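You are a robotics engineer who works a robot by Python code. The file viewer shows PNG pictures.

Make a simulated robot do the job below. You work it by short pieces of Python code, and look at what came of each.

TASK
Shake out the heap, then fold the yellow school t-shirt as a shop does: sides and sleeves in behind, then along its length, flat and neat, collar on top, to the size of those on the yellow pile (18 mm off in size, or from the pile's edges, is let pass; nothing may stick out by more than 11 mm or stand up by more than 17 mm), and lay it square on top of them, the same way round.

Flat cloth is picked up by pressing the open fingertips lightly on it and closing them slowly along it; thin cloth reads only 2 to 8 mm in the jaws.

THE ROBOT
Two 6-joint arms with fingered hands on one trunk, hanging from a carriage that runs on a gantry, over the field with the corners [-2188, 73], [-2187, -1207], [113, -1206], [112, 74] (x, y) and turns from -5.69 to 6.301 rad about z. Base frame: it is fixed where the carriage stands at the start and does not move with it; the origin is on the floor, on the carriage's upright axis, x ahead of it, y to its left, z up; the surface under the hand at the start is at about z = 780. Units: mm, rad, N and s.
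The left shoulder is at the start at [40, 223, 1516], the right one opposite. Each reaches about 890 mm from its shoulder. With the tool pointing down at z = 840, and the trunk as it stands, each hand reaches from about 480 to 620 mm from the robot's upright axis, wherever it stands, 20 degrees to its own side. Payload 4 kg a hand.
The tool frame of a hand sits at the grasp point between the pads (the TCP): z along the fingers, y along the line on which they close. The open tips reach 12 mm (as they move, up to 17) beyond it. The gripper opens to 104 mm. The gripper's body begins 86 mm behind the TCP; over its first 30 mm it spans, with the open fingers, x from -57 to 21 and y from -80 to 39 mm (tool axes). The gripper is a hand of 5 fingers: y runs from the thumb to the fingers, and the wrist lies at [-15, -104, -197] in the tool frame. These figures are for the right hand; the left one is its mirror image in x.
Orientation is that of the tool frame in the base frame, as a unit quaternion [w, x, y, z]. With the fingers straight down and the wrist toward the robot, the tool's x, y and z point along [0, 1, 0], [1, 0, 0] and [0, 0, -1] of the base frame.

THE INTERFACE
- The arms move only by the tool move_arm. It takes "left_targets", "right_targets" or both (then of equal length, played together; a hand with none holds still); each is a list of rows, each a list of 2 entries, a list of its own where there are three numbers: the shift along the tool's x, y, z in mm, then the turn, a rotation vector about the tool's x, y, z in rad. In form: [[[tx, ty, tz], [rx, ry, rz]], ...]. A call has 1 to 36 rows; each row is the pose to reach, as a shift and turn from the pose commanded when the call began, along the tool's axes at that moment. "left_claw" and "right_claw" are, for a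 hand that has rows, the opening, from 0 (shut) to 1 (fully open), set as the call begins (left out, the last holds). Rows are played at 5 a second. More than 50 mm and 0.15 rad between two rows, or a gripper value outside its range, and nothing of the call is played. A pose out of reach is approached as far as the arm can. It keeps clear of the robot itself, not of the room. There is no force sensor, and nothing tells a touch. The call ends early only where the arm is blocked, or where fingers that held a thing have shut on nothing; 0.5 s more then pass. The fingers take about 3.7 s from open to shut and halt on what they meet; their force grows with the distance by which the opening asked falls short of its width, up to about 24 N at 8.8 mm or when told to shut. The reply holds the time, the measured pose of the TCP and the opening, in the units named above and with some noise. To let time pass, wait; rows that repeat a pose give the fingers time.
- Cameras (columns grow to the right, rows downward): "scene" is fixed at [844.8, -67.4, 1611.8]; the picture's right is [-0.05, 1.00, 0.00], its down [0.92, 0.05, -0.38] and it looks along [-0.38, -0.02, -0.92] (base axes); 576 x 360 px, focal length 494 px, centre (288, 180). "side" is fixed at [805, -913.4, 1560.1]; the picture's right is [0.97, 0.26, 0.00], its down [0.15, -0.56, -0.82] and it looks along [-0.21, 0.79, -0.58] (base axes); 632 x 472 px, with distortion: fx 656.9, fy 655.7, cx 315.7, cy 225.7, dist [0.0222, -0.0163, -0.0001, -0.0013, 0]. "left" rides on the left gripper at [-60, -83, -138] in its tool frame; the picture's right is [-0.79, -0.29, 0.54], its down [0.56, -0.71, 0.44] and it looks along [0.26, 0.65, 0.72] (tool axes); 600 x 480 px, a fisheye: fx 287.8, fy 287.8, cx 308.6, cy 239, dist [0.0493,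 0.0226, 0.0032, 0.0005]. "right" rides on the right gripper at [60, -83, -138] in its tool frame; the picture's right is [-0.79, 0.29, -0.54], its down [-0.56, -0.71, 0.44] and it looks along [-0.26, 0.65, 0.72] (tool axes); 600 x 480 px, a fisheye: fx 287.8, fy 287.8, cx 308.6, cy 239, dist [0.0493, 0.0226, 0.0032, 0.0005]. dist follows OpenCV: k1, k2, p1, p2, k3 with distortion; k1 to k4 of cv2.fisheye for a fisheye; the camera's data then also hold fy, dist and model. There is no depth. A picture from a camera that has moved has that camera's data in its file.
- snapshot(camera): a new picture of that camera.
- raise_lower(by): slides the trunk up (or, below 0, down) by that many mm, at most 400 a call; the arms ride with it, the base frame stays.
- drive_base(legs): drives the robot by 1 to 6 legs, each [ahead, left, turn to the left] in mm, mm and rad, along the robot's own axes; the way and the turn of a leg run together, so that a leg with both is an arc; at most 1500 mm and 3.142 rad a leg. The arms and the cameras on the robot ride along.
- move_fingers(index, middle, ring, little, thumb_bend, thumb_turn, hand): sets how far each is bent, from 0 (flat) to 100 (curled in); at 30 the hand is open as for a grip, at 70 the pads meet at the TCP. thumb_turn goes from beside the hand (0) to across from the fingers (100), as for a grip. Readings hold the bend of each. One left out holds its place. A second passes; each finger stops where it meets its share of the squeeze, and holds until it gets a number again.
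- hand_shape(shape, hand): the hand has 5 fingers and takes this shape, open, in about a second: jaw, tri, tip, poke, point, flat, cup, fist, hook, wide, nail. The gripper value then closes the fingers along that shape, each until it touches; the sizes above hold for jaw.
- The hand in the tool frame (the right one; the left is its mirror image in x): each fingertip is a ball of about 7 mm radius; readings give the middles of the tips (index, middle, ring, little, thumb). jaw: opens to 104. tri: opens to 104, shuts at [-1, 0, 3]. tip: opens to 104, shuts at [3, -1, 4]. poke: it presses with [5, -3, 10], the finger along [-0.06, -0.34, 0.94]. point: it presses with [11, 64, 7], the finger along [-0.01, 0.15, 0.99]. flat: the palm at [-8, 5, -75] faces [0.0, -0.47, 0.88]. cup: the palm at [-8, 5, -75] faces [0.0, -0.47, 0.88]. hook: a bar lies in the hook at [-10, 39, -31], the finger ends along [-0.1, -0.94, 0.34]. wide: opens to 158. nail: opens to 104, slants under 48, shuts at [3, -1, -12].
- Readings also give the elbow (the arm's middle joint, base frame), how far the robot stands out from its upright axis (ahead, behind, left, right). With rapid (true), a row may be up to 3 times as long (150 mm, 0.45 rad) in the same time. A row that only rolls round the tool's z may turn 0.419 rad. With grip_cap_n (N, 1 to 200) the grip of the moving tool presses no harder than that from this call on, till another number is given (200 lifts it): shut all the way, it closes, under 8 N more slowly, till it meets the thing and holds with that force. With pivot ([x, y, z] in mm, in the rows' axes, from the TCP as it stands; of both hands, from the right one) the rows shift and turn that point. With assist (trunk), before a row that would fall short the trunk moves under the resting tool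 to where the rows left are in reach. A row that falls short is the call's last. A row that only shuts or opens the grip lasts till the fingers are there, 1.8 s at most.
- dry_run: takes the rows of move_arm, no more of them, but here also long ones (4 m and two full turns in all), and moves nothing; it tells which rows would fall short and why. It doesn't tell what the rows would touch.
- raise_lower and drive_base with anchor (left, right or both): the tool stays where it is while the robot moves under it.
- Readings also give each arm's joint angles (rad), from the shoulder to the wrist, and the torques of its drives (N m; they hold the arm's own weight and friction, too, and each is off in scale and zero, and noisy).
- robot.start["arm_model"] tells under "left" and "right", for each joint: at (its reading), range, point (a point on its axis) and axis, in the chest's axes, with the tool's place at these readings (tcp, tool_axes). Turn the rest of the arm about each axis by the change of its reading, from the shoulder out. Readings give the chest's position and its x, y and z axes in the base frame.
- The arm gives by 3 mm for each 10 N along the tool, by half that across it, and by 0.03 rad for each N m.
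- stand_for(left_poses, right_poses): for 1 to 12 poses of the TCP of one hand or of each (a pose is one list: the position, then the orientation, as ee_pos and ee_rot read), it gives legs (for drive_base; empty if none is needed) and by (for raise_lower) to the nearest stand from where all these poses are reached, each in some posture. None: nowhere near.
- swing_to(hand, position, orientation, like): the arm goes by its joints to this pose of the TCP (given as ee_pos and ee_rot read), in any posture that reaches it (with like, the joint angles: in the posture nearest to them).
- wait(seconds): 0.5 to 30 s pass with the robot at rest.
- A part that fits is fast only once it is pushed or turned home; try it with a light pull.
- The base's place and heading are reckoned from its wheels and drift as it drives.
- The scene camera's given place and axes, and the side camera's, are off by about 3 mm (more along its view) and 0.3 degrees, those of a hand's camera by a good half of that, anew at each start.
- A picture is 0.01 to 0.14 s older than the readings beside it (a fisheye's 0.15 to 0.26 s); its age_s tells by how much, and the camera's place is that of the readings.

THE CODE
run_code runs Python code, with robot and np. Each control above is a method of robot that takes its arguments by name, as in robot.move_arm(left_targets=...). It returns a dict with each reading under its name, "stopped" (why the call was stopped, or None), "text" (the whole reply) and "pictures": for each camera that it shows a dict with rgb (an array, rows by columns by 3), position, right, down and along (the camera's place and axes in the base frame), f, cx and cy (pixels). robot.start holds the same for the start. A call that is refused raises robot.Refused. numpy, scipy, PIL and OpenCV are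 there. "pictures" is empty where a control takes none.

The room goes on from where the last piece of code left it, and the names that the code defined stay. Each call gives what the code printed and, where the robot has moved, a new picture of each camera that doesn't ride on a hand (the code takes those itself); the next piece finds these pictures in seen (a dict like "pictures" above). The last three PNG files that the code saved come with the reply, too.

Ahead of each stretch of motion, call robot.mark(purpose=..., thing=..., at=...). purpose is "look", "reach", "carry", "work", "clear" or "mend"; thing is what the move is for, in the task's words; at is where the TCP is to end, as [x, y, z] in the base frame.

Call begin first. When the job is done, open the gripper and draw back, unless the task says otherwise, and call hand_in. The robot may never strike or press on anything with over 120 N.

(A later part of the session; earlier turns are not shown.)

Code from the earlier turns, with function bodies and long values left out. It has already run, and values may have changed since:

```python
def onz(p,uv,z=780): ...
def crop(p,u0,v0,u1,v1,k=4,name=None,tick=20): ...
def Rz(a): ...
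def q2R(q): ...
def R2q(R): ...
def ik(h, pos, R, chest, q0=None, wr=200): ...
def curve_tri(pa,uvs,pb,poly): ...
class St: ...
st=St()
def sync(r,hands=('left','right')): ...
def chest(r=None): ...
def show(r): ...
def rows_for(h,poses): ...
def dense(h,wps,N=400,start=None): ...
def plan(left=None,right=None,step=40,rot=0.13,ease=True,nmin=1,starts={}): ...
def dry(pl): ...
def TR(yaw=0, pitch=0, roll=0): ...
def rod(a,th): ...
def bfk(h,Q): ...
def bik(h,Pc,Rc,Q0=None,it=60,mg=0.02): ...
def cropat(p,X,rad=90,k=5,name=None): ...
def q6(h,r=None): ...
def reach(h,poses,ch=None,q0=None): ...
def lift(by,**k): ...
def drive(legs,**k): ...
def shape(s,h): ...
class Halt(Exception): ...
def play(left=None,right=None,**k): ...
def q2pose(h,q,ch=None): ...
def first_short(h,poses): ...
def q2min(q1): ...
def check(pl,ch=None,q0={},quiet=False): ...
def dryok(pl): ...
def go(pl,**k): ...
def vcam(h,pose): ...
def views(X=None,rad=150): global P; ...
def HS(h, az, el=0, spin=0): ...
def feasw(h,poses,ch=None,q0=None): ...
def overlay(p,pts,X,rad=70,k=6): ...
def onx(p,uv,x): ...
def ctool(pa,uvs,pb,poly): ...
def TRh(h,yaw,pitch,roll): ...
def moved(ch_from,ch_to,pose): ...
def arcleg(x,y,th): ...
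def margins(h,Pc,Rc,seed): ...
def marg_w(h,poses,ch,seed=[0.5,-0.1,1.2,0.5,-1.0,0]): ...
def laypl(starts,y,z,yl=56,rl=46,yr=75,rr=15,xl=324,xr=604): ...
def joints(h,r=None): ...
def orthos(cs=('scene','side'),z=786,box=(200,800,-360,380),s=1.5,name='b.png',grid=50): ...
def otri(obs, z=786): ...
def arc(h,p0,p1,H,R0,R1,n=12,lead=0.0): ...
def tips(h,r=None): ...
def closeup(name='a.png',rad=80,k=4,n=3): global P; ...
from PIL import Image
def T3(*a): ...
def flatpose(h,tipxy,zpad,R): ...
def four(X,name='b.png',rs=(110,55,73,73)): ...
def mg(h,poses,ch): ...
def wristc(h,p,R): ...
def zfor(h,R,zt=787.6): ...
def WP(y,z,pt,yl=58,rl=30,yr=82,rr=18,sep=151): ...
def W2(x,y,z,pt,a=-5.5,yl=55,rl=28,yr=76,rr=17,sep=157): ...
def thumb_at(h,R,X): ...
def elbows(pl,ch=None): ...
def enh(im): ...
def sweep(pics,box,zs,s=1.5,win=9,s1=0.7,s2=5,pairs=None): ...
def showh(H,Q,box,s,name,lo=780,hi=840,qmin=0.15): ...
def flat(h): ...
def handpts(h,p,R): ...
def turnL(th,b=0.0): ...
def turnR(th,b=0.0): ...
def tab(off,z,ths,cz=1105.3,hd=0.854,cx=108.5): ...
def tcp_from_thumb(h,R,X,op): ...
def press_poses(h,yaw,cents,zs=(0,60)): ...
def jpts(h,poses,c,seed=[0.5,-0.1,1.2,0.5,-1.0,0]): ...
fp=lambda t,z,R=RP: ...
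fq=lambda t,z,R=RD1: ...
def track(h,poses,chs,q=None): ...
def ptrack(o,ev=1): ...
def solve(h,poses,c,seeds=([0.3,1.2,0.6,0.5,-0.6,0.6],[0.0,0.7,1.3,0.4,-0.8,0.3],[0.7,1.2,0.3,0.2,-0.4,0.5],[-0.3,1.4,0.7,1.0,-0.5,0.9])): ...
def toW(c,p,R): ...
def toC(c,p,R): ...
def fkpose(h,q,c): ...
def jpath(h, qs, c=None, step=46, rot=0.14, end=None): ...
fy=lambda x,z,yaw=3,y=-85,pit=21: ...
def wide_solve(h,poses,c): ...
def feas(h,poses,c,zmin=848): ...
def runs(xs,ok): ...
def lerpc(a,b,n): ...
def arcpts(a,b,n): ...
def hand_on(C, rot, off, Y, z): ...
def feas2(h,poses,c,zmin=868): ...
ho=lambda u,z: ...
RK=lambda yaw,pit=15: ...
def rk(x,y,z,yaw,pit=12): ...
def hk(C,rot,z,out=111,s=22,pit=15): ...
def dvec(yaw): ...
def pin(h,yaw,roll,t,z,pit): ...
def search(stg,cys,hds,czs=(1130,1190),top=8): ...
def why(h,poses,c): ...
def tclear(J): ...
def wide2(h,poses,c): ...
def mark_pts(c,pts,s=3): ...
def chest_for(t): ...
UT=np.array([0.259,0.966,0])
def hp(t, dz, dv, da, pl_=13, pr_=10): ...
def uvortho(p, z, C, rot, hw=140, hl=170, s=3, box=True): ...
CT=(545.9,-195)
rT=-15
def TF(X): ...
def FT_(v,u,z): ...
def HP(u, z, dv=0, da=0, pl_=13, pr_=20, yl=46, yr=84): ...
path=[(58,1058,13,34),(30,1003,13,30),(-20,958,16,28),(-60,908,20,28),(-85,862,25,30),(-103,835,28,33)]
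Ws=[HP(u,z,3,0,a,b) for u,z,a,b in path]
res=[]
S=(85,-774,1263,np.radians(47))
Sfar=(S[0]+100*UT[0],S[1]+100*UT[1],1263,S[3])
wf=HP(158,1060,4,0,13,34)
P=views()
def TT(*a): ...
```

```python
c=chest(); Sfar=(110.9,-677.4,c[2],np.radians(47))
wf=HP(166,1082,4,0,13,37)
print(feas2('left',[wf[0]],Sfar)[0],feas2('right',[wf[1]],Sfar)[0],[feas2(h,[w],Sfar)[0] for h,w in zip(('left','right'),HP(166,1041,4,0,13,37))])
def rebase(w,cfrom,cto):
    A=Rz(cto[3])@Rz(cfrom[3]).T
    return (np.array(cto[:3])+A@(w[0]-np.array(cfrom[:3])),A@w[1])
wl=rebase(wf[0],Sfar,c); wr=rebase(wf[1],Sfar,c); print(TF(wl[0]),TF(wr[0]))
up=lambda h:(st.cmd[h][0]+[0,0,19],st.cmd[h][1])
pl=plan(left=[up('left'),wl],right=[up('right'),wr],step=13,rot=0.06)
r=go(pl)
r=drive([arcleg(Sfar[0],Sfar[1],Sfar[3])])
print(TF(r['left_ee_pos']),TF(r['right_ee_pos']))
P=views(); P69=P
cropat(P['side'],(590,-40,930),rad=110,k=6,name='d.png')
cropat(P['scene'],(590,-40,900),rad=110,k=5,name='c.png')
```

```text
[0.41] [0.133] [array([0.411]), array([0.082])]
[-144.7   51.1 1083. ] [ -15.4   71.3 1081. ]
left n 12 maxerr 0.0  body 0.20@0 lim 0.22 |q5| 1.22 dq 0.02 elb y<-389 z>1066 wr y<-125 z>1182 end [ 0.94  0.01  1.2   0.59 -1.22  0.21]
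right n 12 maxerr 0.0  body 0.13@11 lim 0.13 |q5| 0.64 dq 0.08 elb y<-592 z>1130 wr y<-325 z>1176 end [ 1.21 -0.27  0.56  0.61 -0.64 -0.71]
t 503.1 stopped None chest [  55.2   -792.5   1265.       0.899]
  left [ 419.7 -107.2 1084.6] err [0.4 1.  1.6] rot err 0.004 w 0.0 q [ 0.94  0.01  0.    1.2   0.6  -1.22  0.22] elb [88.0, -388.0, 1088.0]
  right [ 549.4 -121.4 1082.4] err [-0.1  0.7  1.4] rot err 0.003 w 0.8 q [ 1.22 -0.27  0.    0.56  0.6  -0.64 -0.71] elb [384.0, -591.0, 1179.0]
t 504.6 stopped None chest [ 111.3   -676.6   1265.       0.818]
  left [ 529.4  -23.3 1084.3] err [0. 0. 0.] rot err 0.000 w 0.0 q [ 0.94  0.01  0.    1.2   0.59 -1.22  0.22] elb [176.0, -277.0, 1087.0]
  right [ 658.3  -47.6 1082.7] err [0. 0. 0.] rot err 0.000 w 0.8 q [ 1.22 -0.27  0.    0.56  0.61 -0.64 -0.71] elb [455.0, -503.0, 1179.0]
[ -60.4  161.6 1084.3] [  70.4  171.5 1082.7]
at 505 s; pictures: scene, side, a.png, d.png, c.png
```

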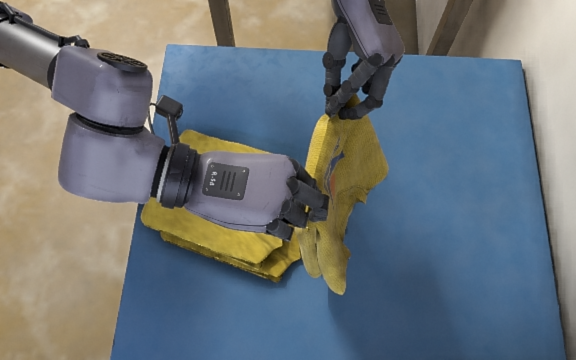

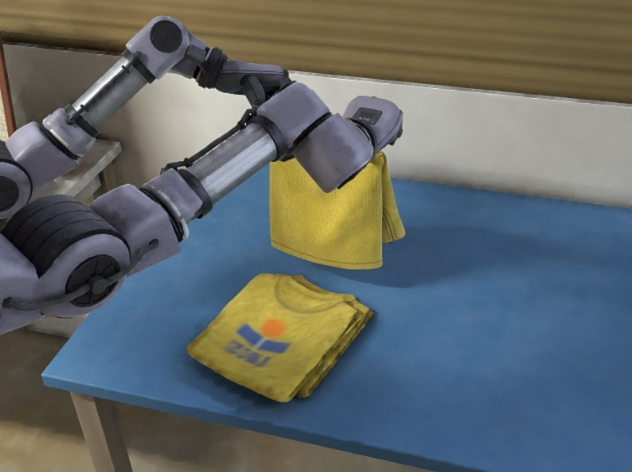

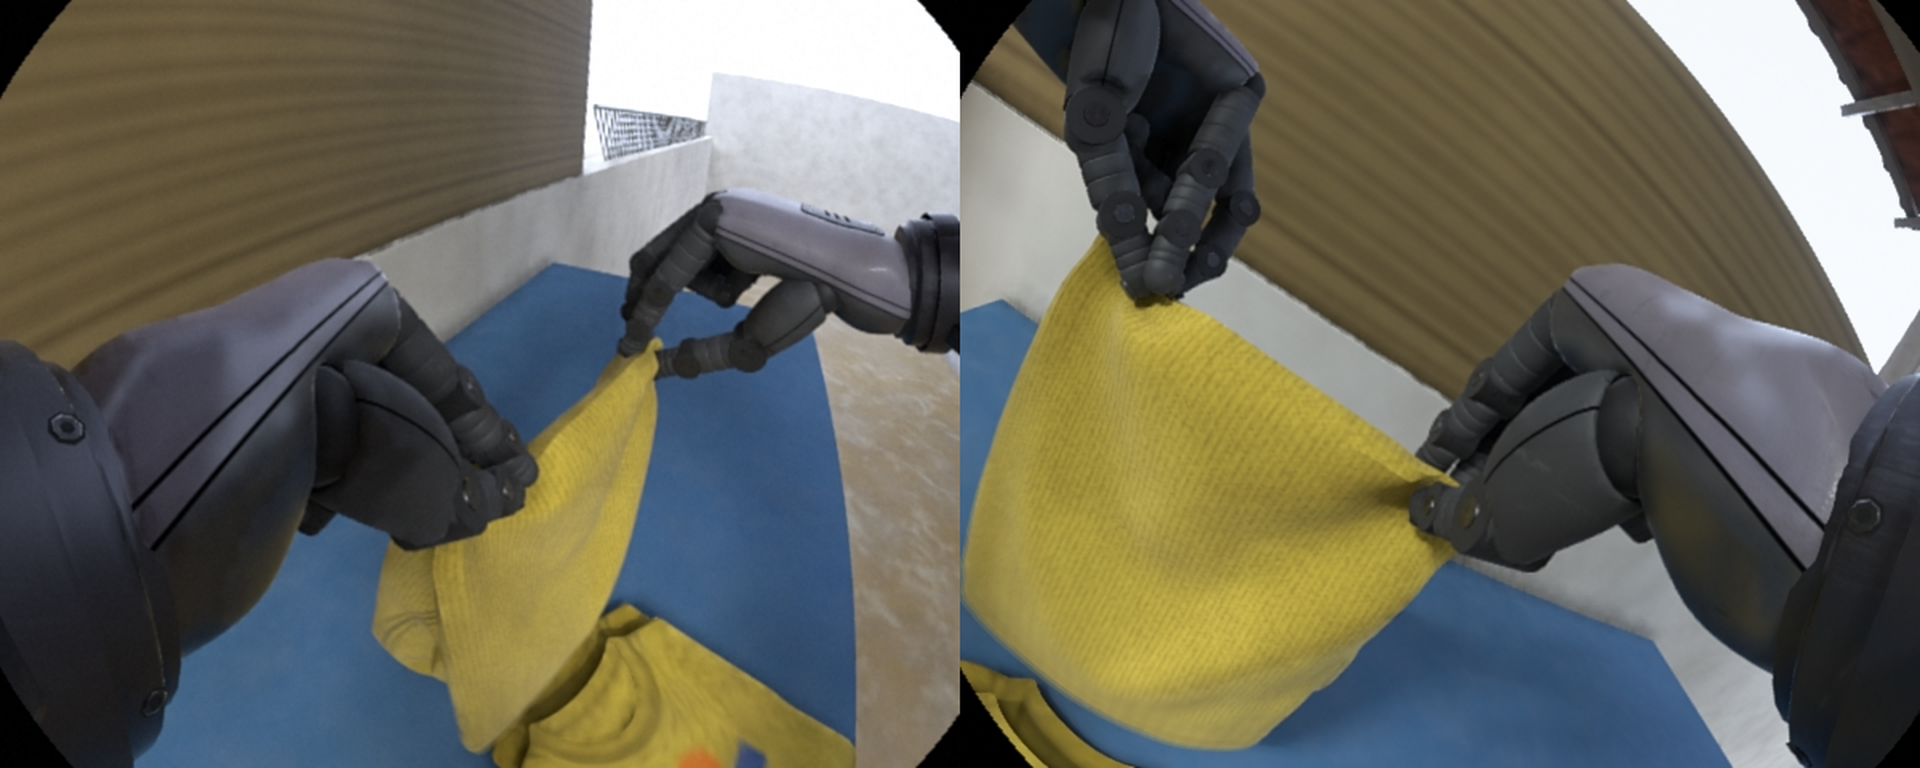

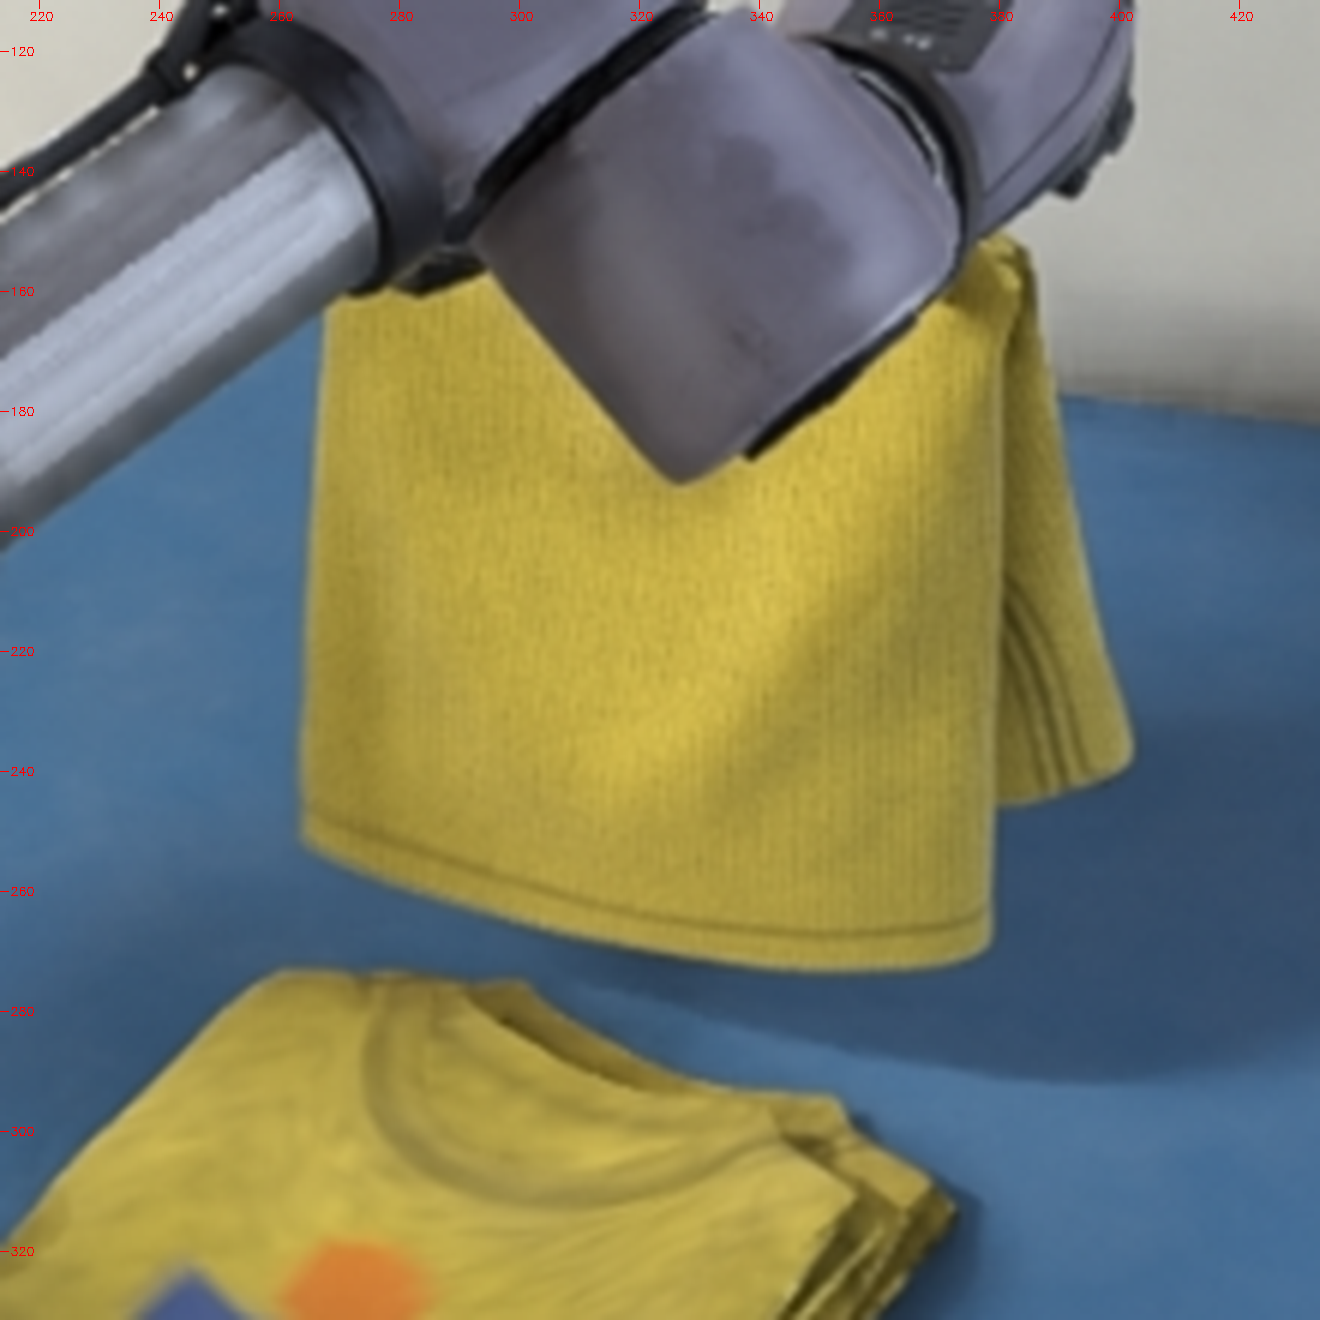

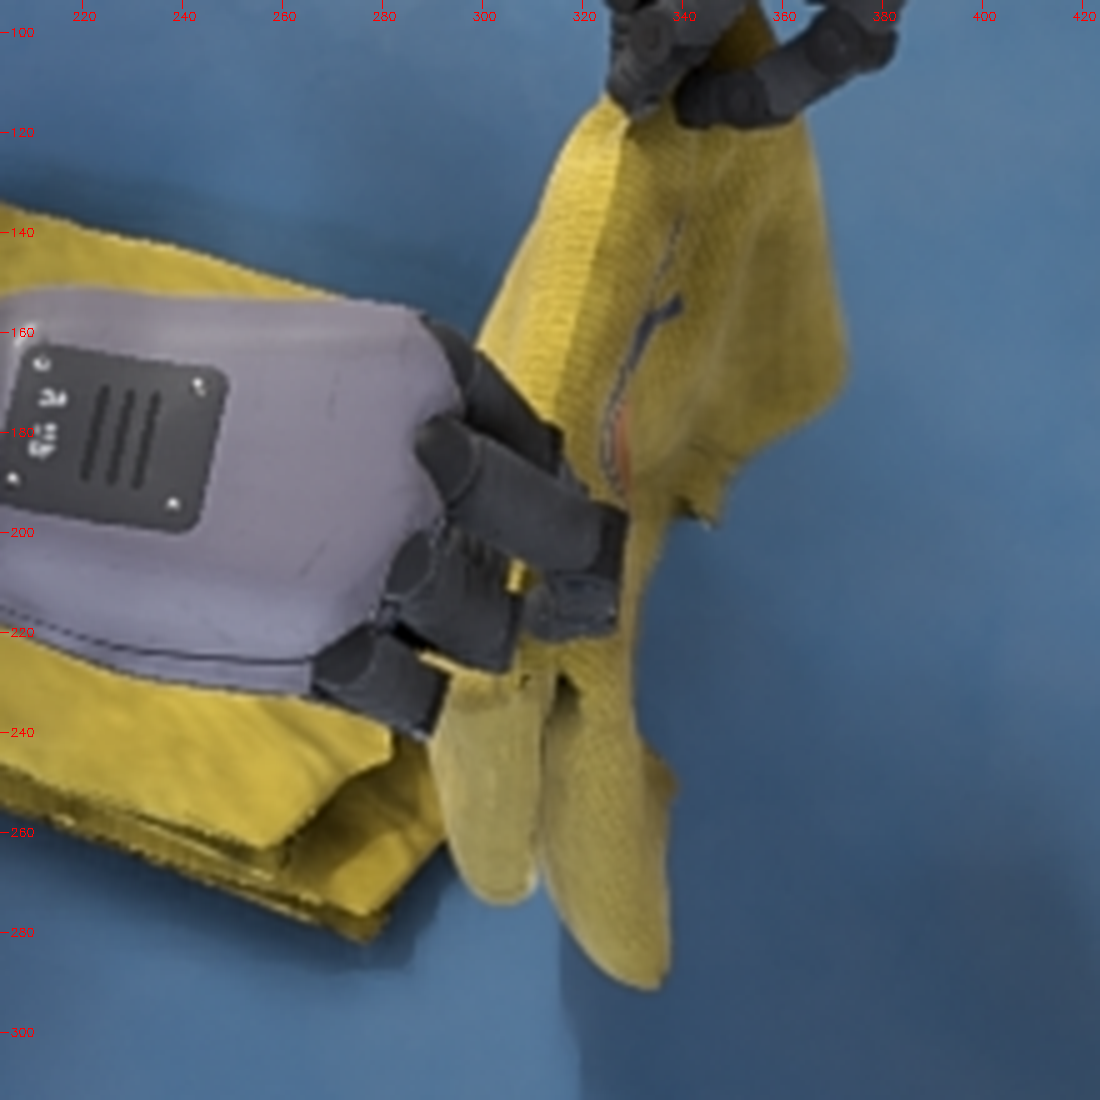

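```python
print('near hem',TT(('left',294,469),('side',264,251)))
print('far hem',TT(('scene',303,274),('side',378,268)))
print('far shoulder',TT(('scene',335,290),('side',402,237)))
print('near shoulder',TT(('scene',372,169),('left',234,396)))
# middle of hem: the ray through the side picture cut at several heights
for z in (840,850,860): print(z,TF(onz(P['side'],335,272,z)) if True else 0)
crop(P['right'],0,330,220,480,6,'c.png')
```

```text
near hem (array([-106.2,  140.8,  843.2]), array([3.4, 3.4]))
far hem (array([ 99.7, 174.5, 861.3]), array([1., 1.]))
far shoulder (array([116.7, 226.3, 899.9]), array([0.1, 0.1]))
near shoulder (array([-96.5, 237.5, 883.7]), array([8.4, 8.4]))
Traceback (most recent call last):
  File "code286", line 6, in <module>
    for z in (840,850,860): print(z,TF(onz(P['side'],335,272,z)) if True else 0)
                                       ~~~^^^^^^^^^^^^^^^^^^^^^
TypeError: onz() takes from 2 to 3 positional arguments but 4 were given
at 505 s; pictures: none, as the robot has not moved
```

```python
print(TF(onz(P['side'],(335,272),850)))
robot.mark(purpose='carry',thing='folded yellow t-shirt onto the yellow pile',at=[float(x) for x in HP(-98,836,4)[1][0]])
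W=[HP(166,1058,4,0,13,37),HP(160,1040,4,0,13,36)]
r=go(plan(left=[w[0] for w in W],right=[w[1] for w in W],step=14))
c=chest(); d=-96*UT
r=drive([arcleg(c[0]+d[0],c[1]+d[1],c[3])])
print(TF(r['left_ee_pos']),TF(r['right_ee_pos']))
P=views(); P70=P
Image.fromarray(np.hstack([uvortho(P[c],z,CT,rT,hl=190) for c,z in (('scene',825),('side',821))])).save('b.png')
cropat(P['side'],(590,-110,900),rad=110,k=6,name='d.png')
```

```text
[ 34.4 141.3 850. ]
left n 5 maxerr 0.0  body 0.39@4 lim 0.41 |q5| 1.16 dq 0.02 elb y<-278 z>1066 wr y<-25 z>1158 end [ 0.87  0.01  1.21  0.6  -1.16  0.18]
right n 5 maxerr 0.0  body 0.13@0 lim 0.13 |q5| 0.59 dq 0.04 elb y<-503 z>1163 wr y<-250 z>1137 end [ 1.17 -0.26  0.54  0.65 -0.61 -0.78]
t 506.3 stopped None chest [ 111.2   -676.5   1265.       0.818]
  left [ 525.9  -28.5 1040.6] err [-0.2  0.7 -0.4] rot err 0.003 w 0.0 q [ 0.87  0.01  0.    1.2   0.61 -1.16  0.17] elb [167.0, -287.0, 1066.0]
  right [ 655.   -53.4 1038.4] err [ 0.2 -0.  -0.6] rot err 0.003 w 0.8 q [ 1.17 -0.26  0.    0.54  0.65 -0.61 -0.78] elb [453.0, -507.0, 1163.0]
t 507.7 stopped None chest [  85.4   -769.6   1265.       0.818]
  left [ 500.  -122.3 1039.9] err [0. 0. 0.] rot err 0.000 w 0.0 q [ 0.87  0.01  0.    1.21  0.61 -1.16  0.18] elb [141.0, -380.0, 1066.0]
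  right [ 629.  -146.6 1037.9] err [0. 0. 0.] rot err 0.000 w 0.8 q [ 1.17 -0.26  0.    0.54  0.65 -0.61 -0.78] elb [427.0, -599.0, 1163.0]
[ -63.2   58.3 1039.9] [  67.7   68.3 1037.9]
at 508 s; pictures: scene, side, a.png, b.png, d.png
```

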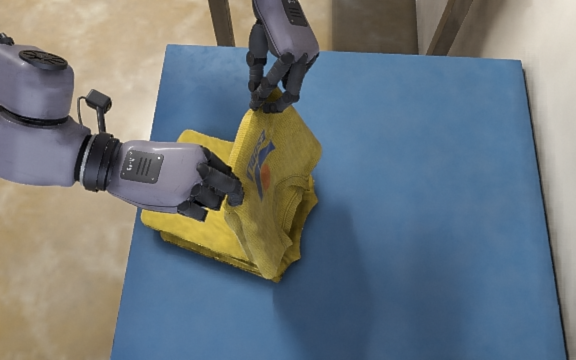

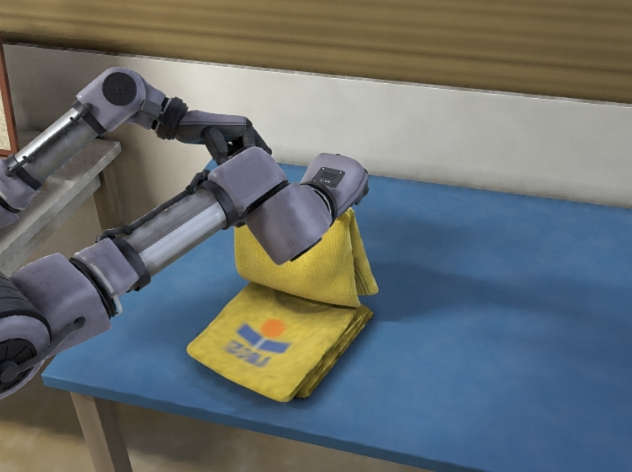

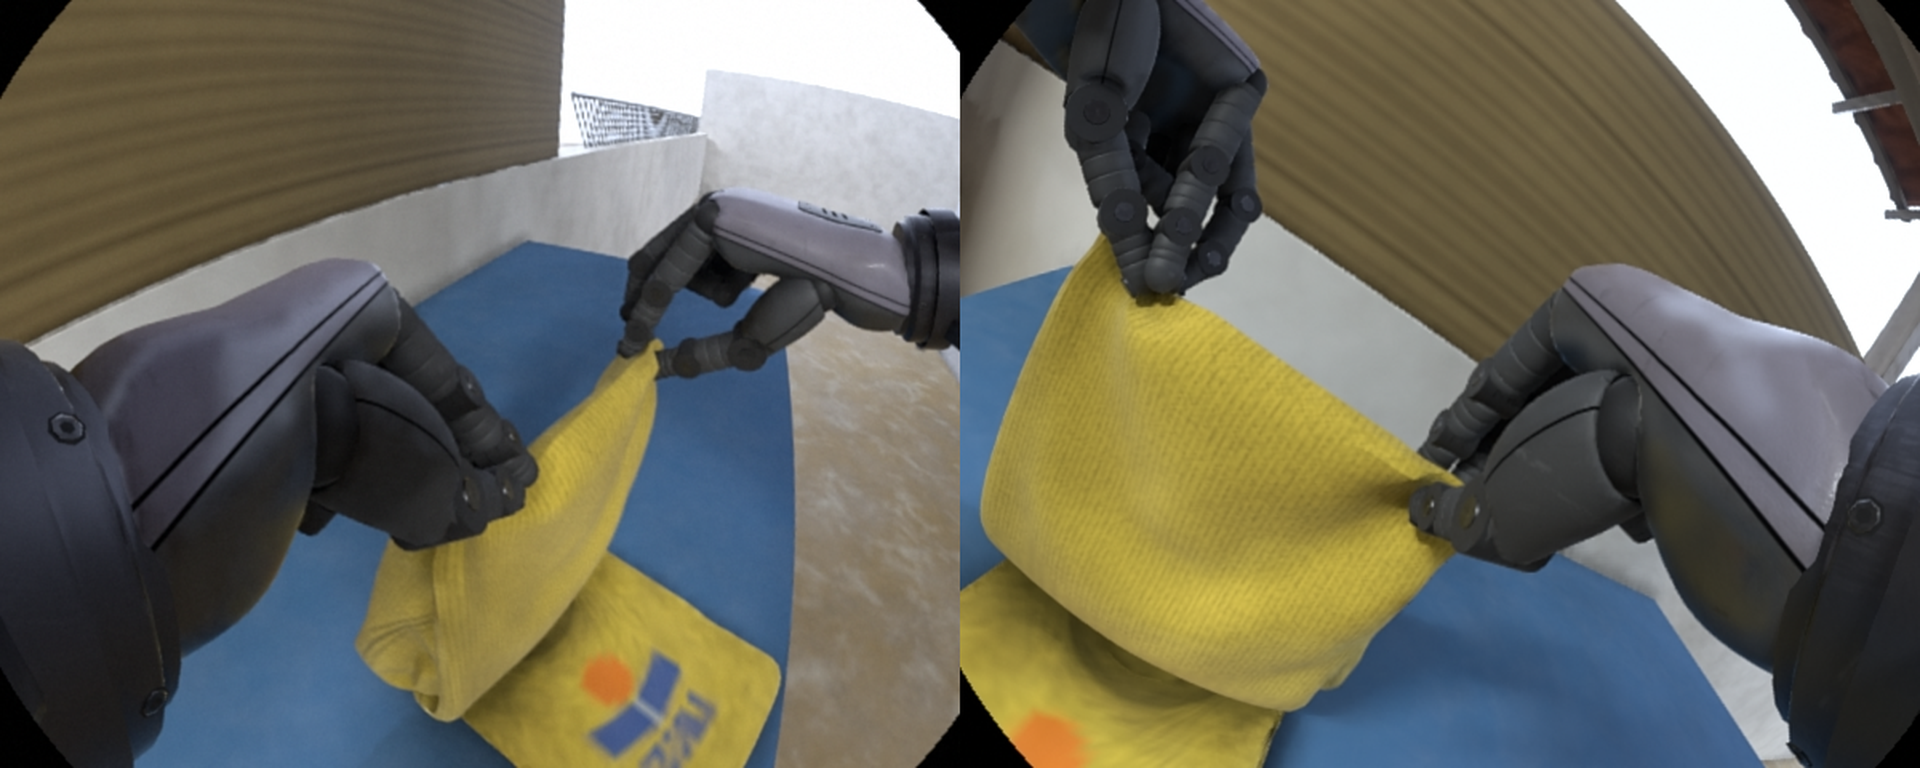

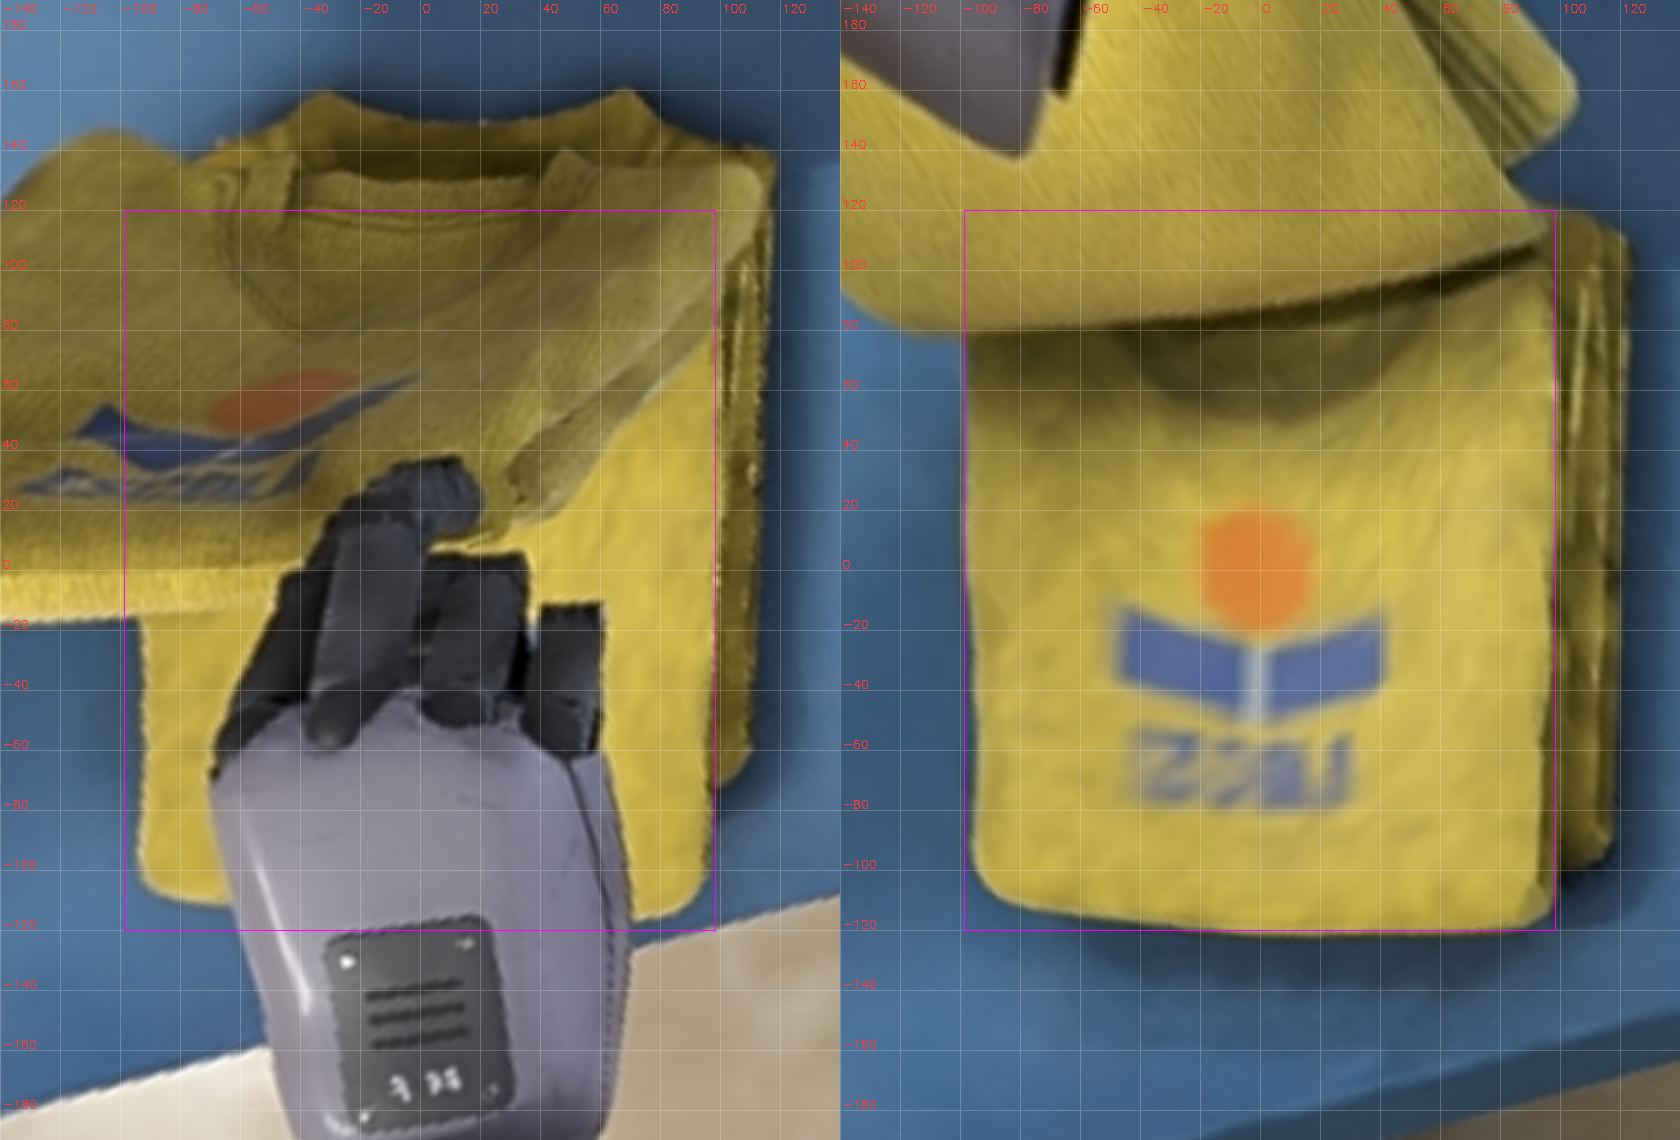

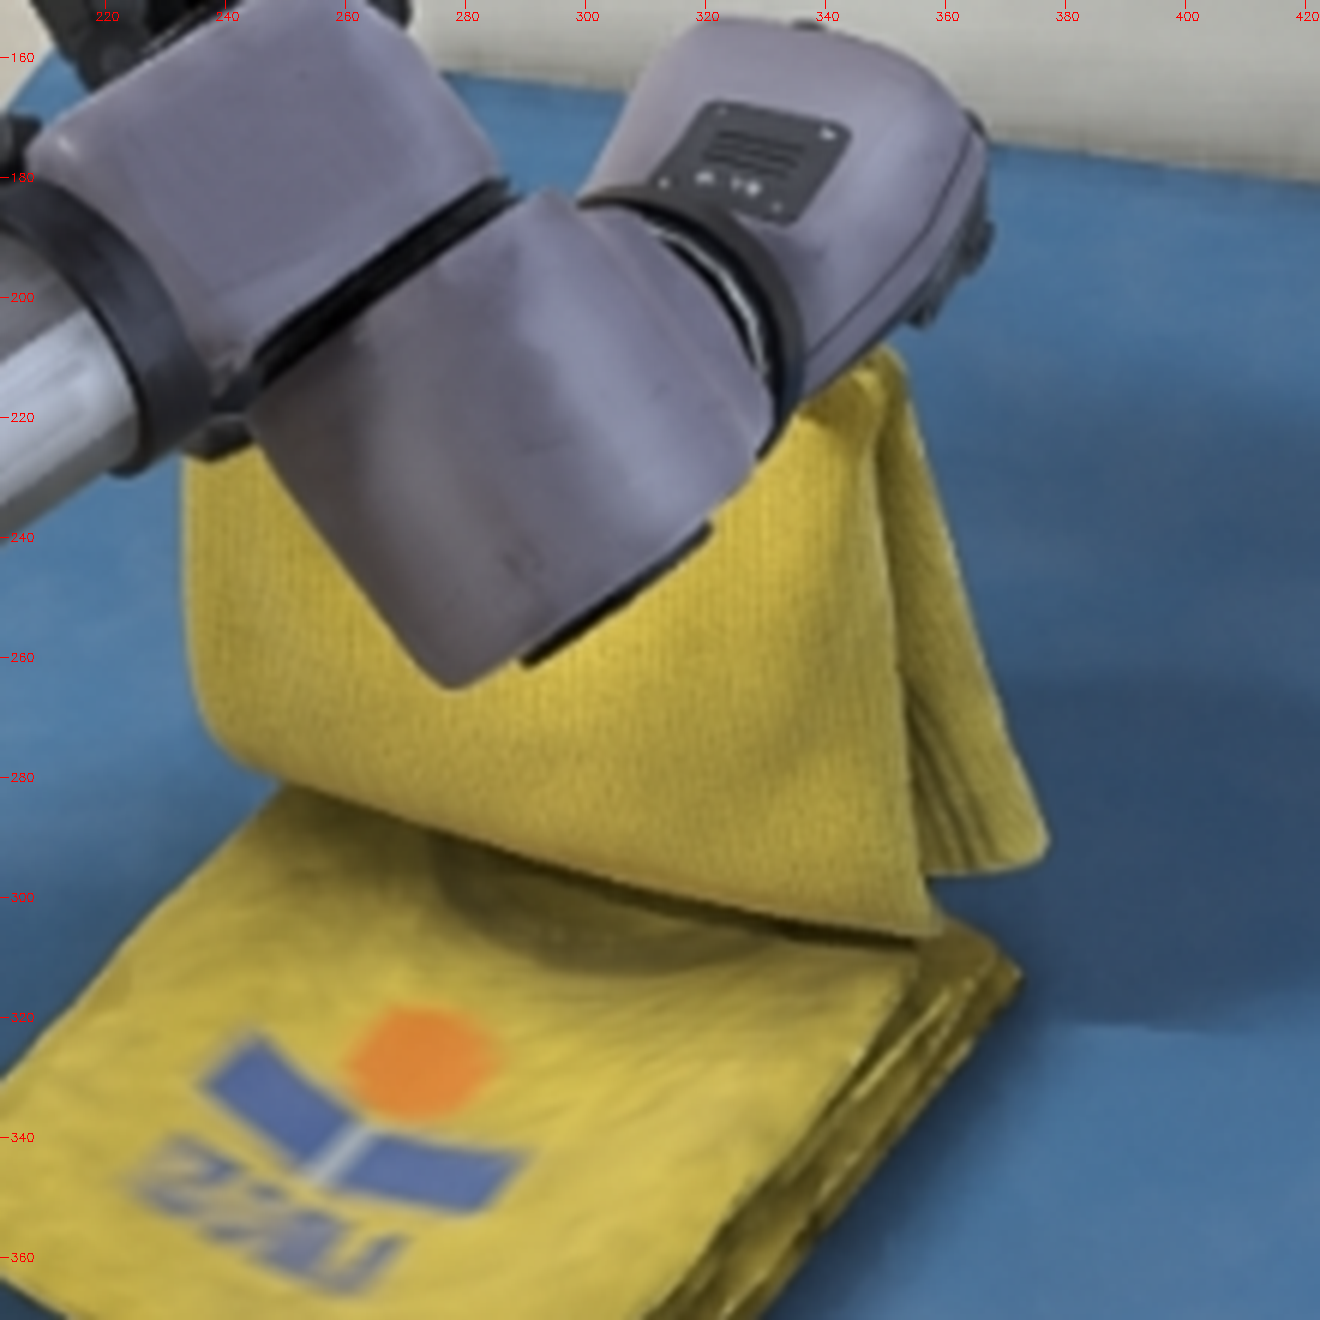

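```python
W=[HP(53,1020,4.5,0,13,33),HP(27,997,5,0,13,30),HP(-16,950,6,0,16,28),HP(-44,912,6,0,19,28)]
r=go(plan(left=[w[0] for w in W],right=[w[1] for w in W],step=14))
print(TF(r['left_ee_pos']),TF(r['right_ee_pos']))
P=views(); P71=P
Image.fromarray(np.hstack([uvortho(P[c],z,CT,rT,hl=190) for c,z in (('scene',840),('side',830))])).save('b.png')
cropat(P['side'],(570,-170,860),rad=110,k=6,name='d.png')
```

```text
left n 13 maxerr 0.0  body 0.11@12 lim 0.28 |q5| 0.97 dq 0.04 elb y<-384 z>965 wr y<-127 z>1015 end [ 0.42 -0.12  1.53  0.55 -0.97  0.03]
right n 13 maxerr 0.0  body 0.08@12 lim 0.13 |q5| 0.61 dq 0.09 elb y<-600 z>1027 wr y<-348 z>1036 end [ 0.69 -0.25  1.12  0.46 -0.86 -0.71]
t 512.7 stopped None chest [  85.5   -769.2   1265.       0.818]
  left [ 475.1 -226.6  913.3] err [-0.2  0.2  0.3] rot err 0.005 w 0.0 q [ 0.42 -0.12  0.    1.53  0.56 -0.97  0.02] elb [94.0, -495.0, 965.0]
  right [ 604.2 -250.2  911.9] err [0.3 0.7 0.9] rot err 0.005 w 0.8 q [ 0.69 -0.25  0.    1.12  0.46 -0.86 -0.71] elb [375.0, -663.0, 1027.0]
[-60.2 -48.8 913.3] [ 70.6 -38.2 911.9]
at 513 s; pictures: scene, side, a.png, b.png, d.png
```

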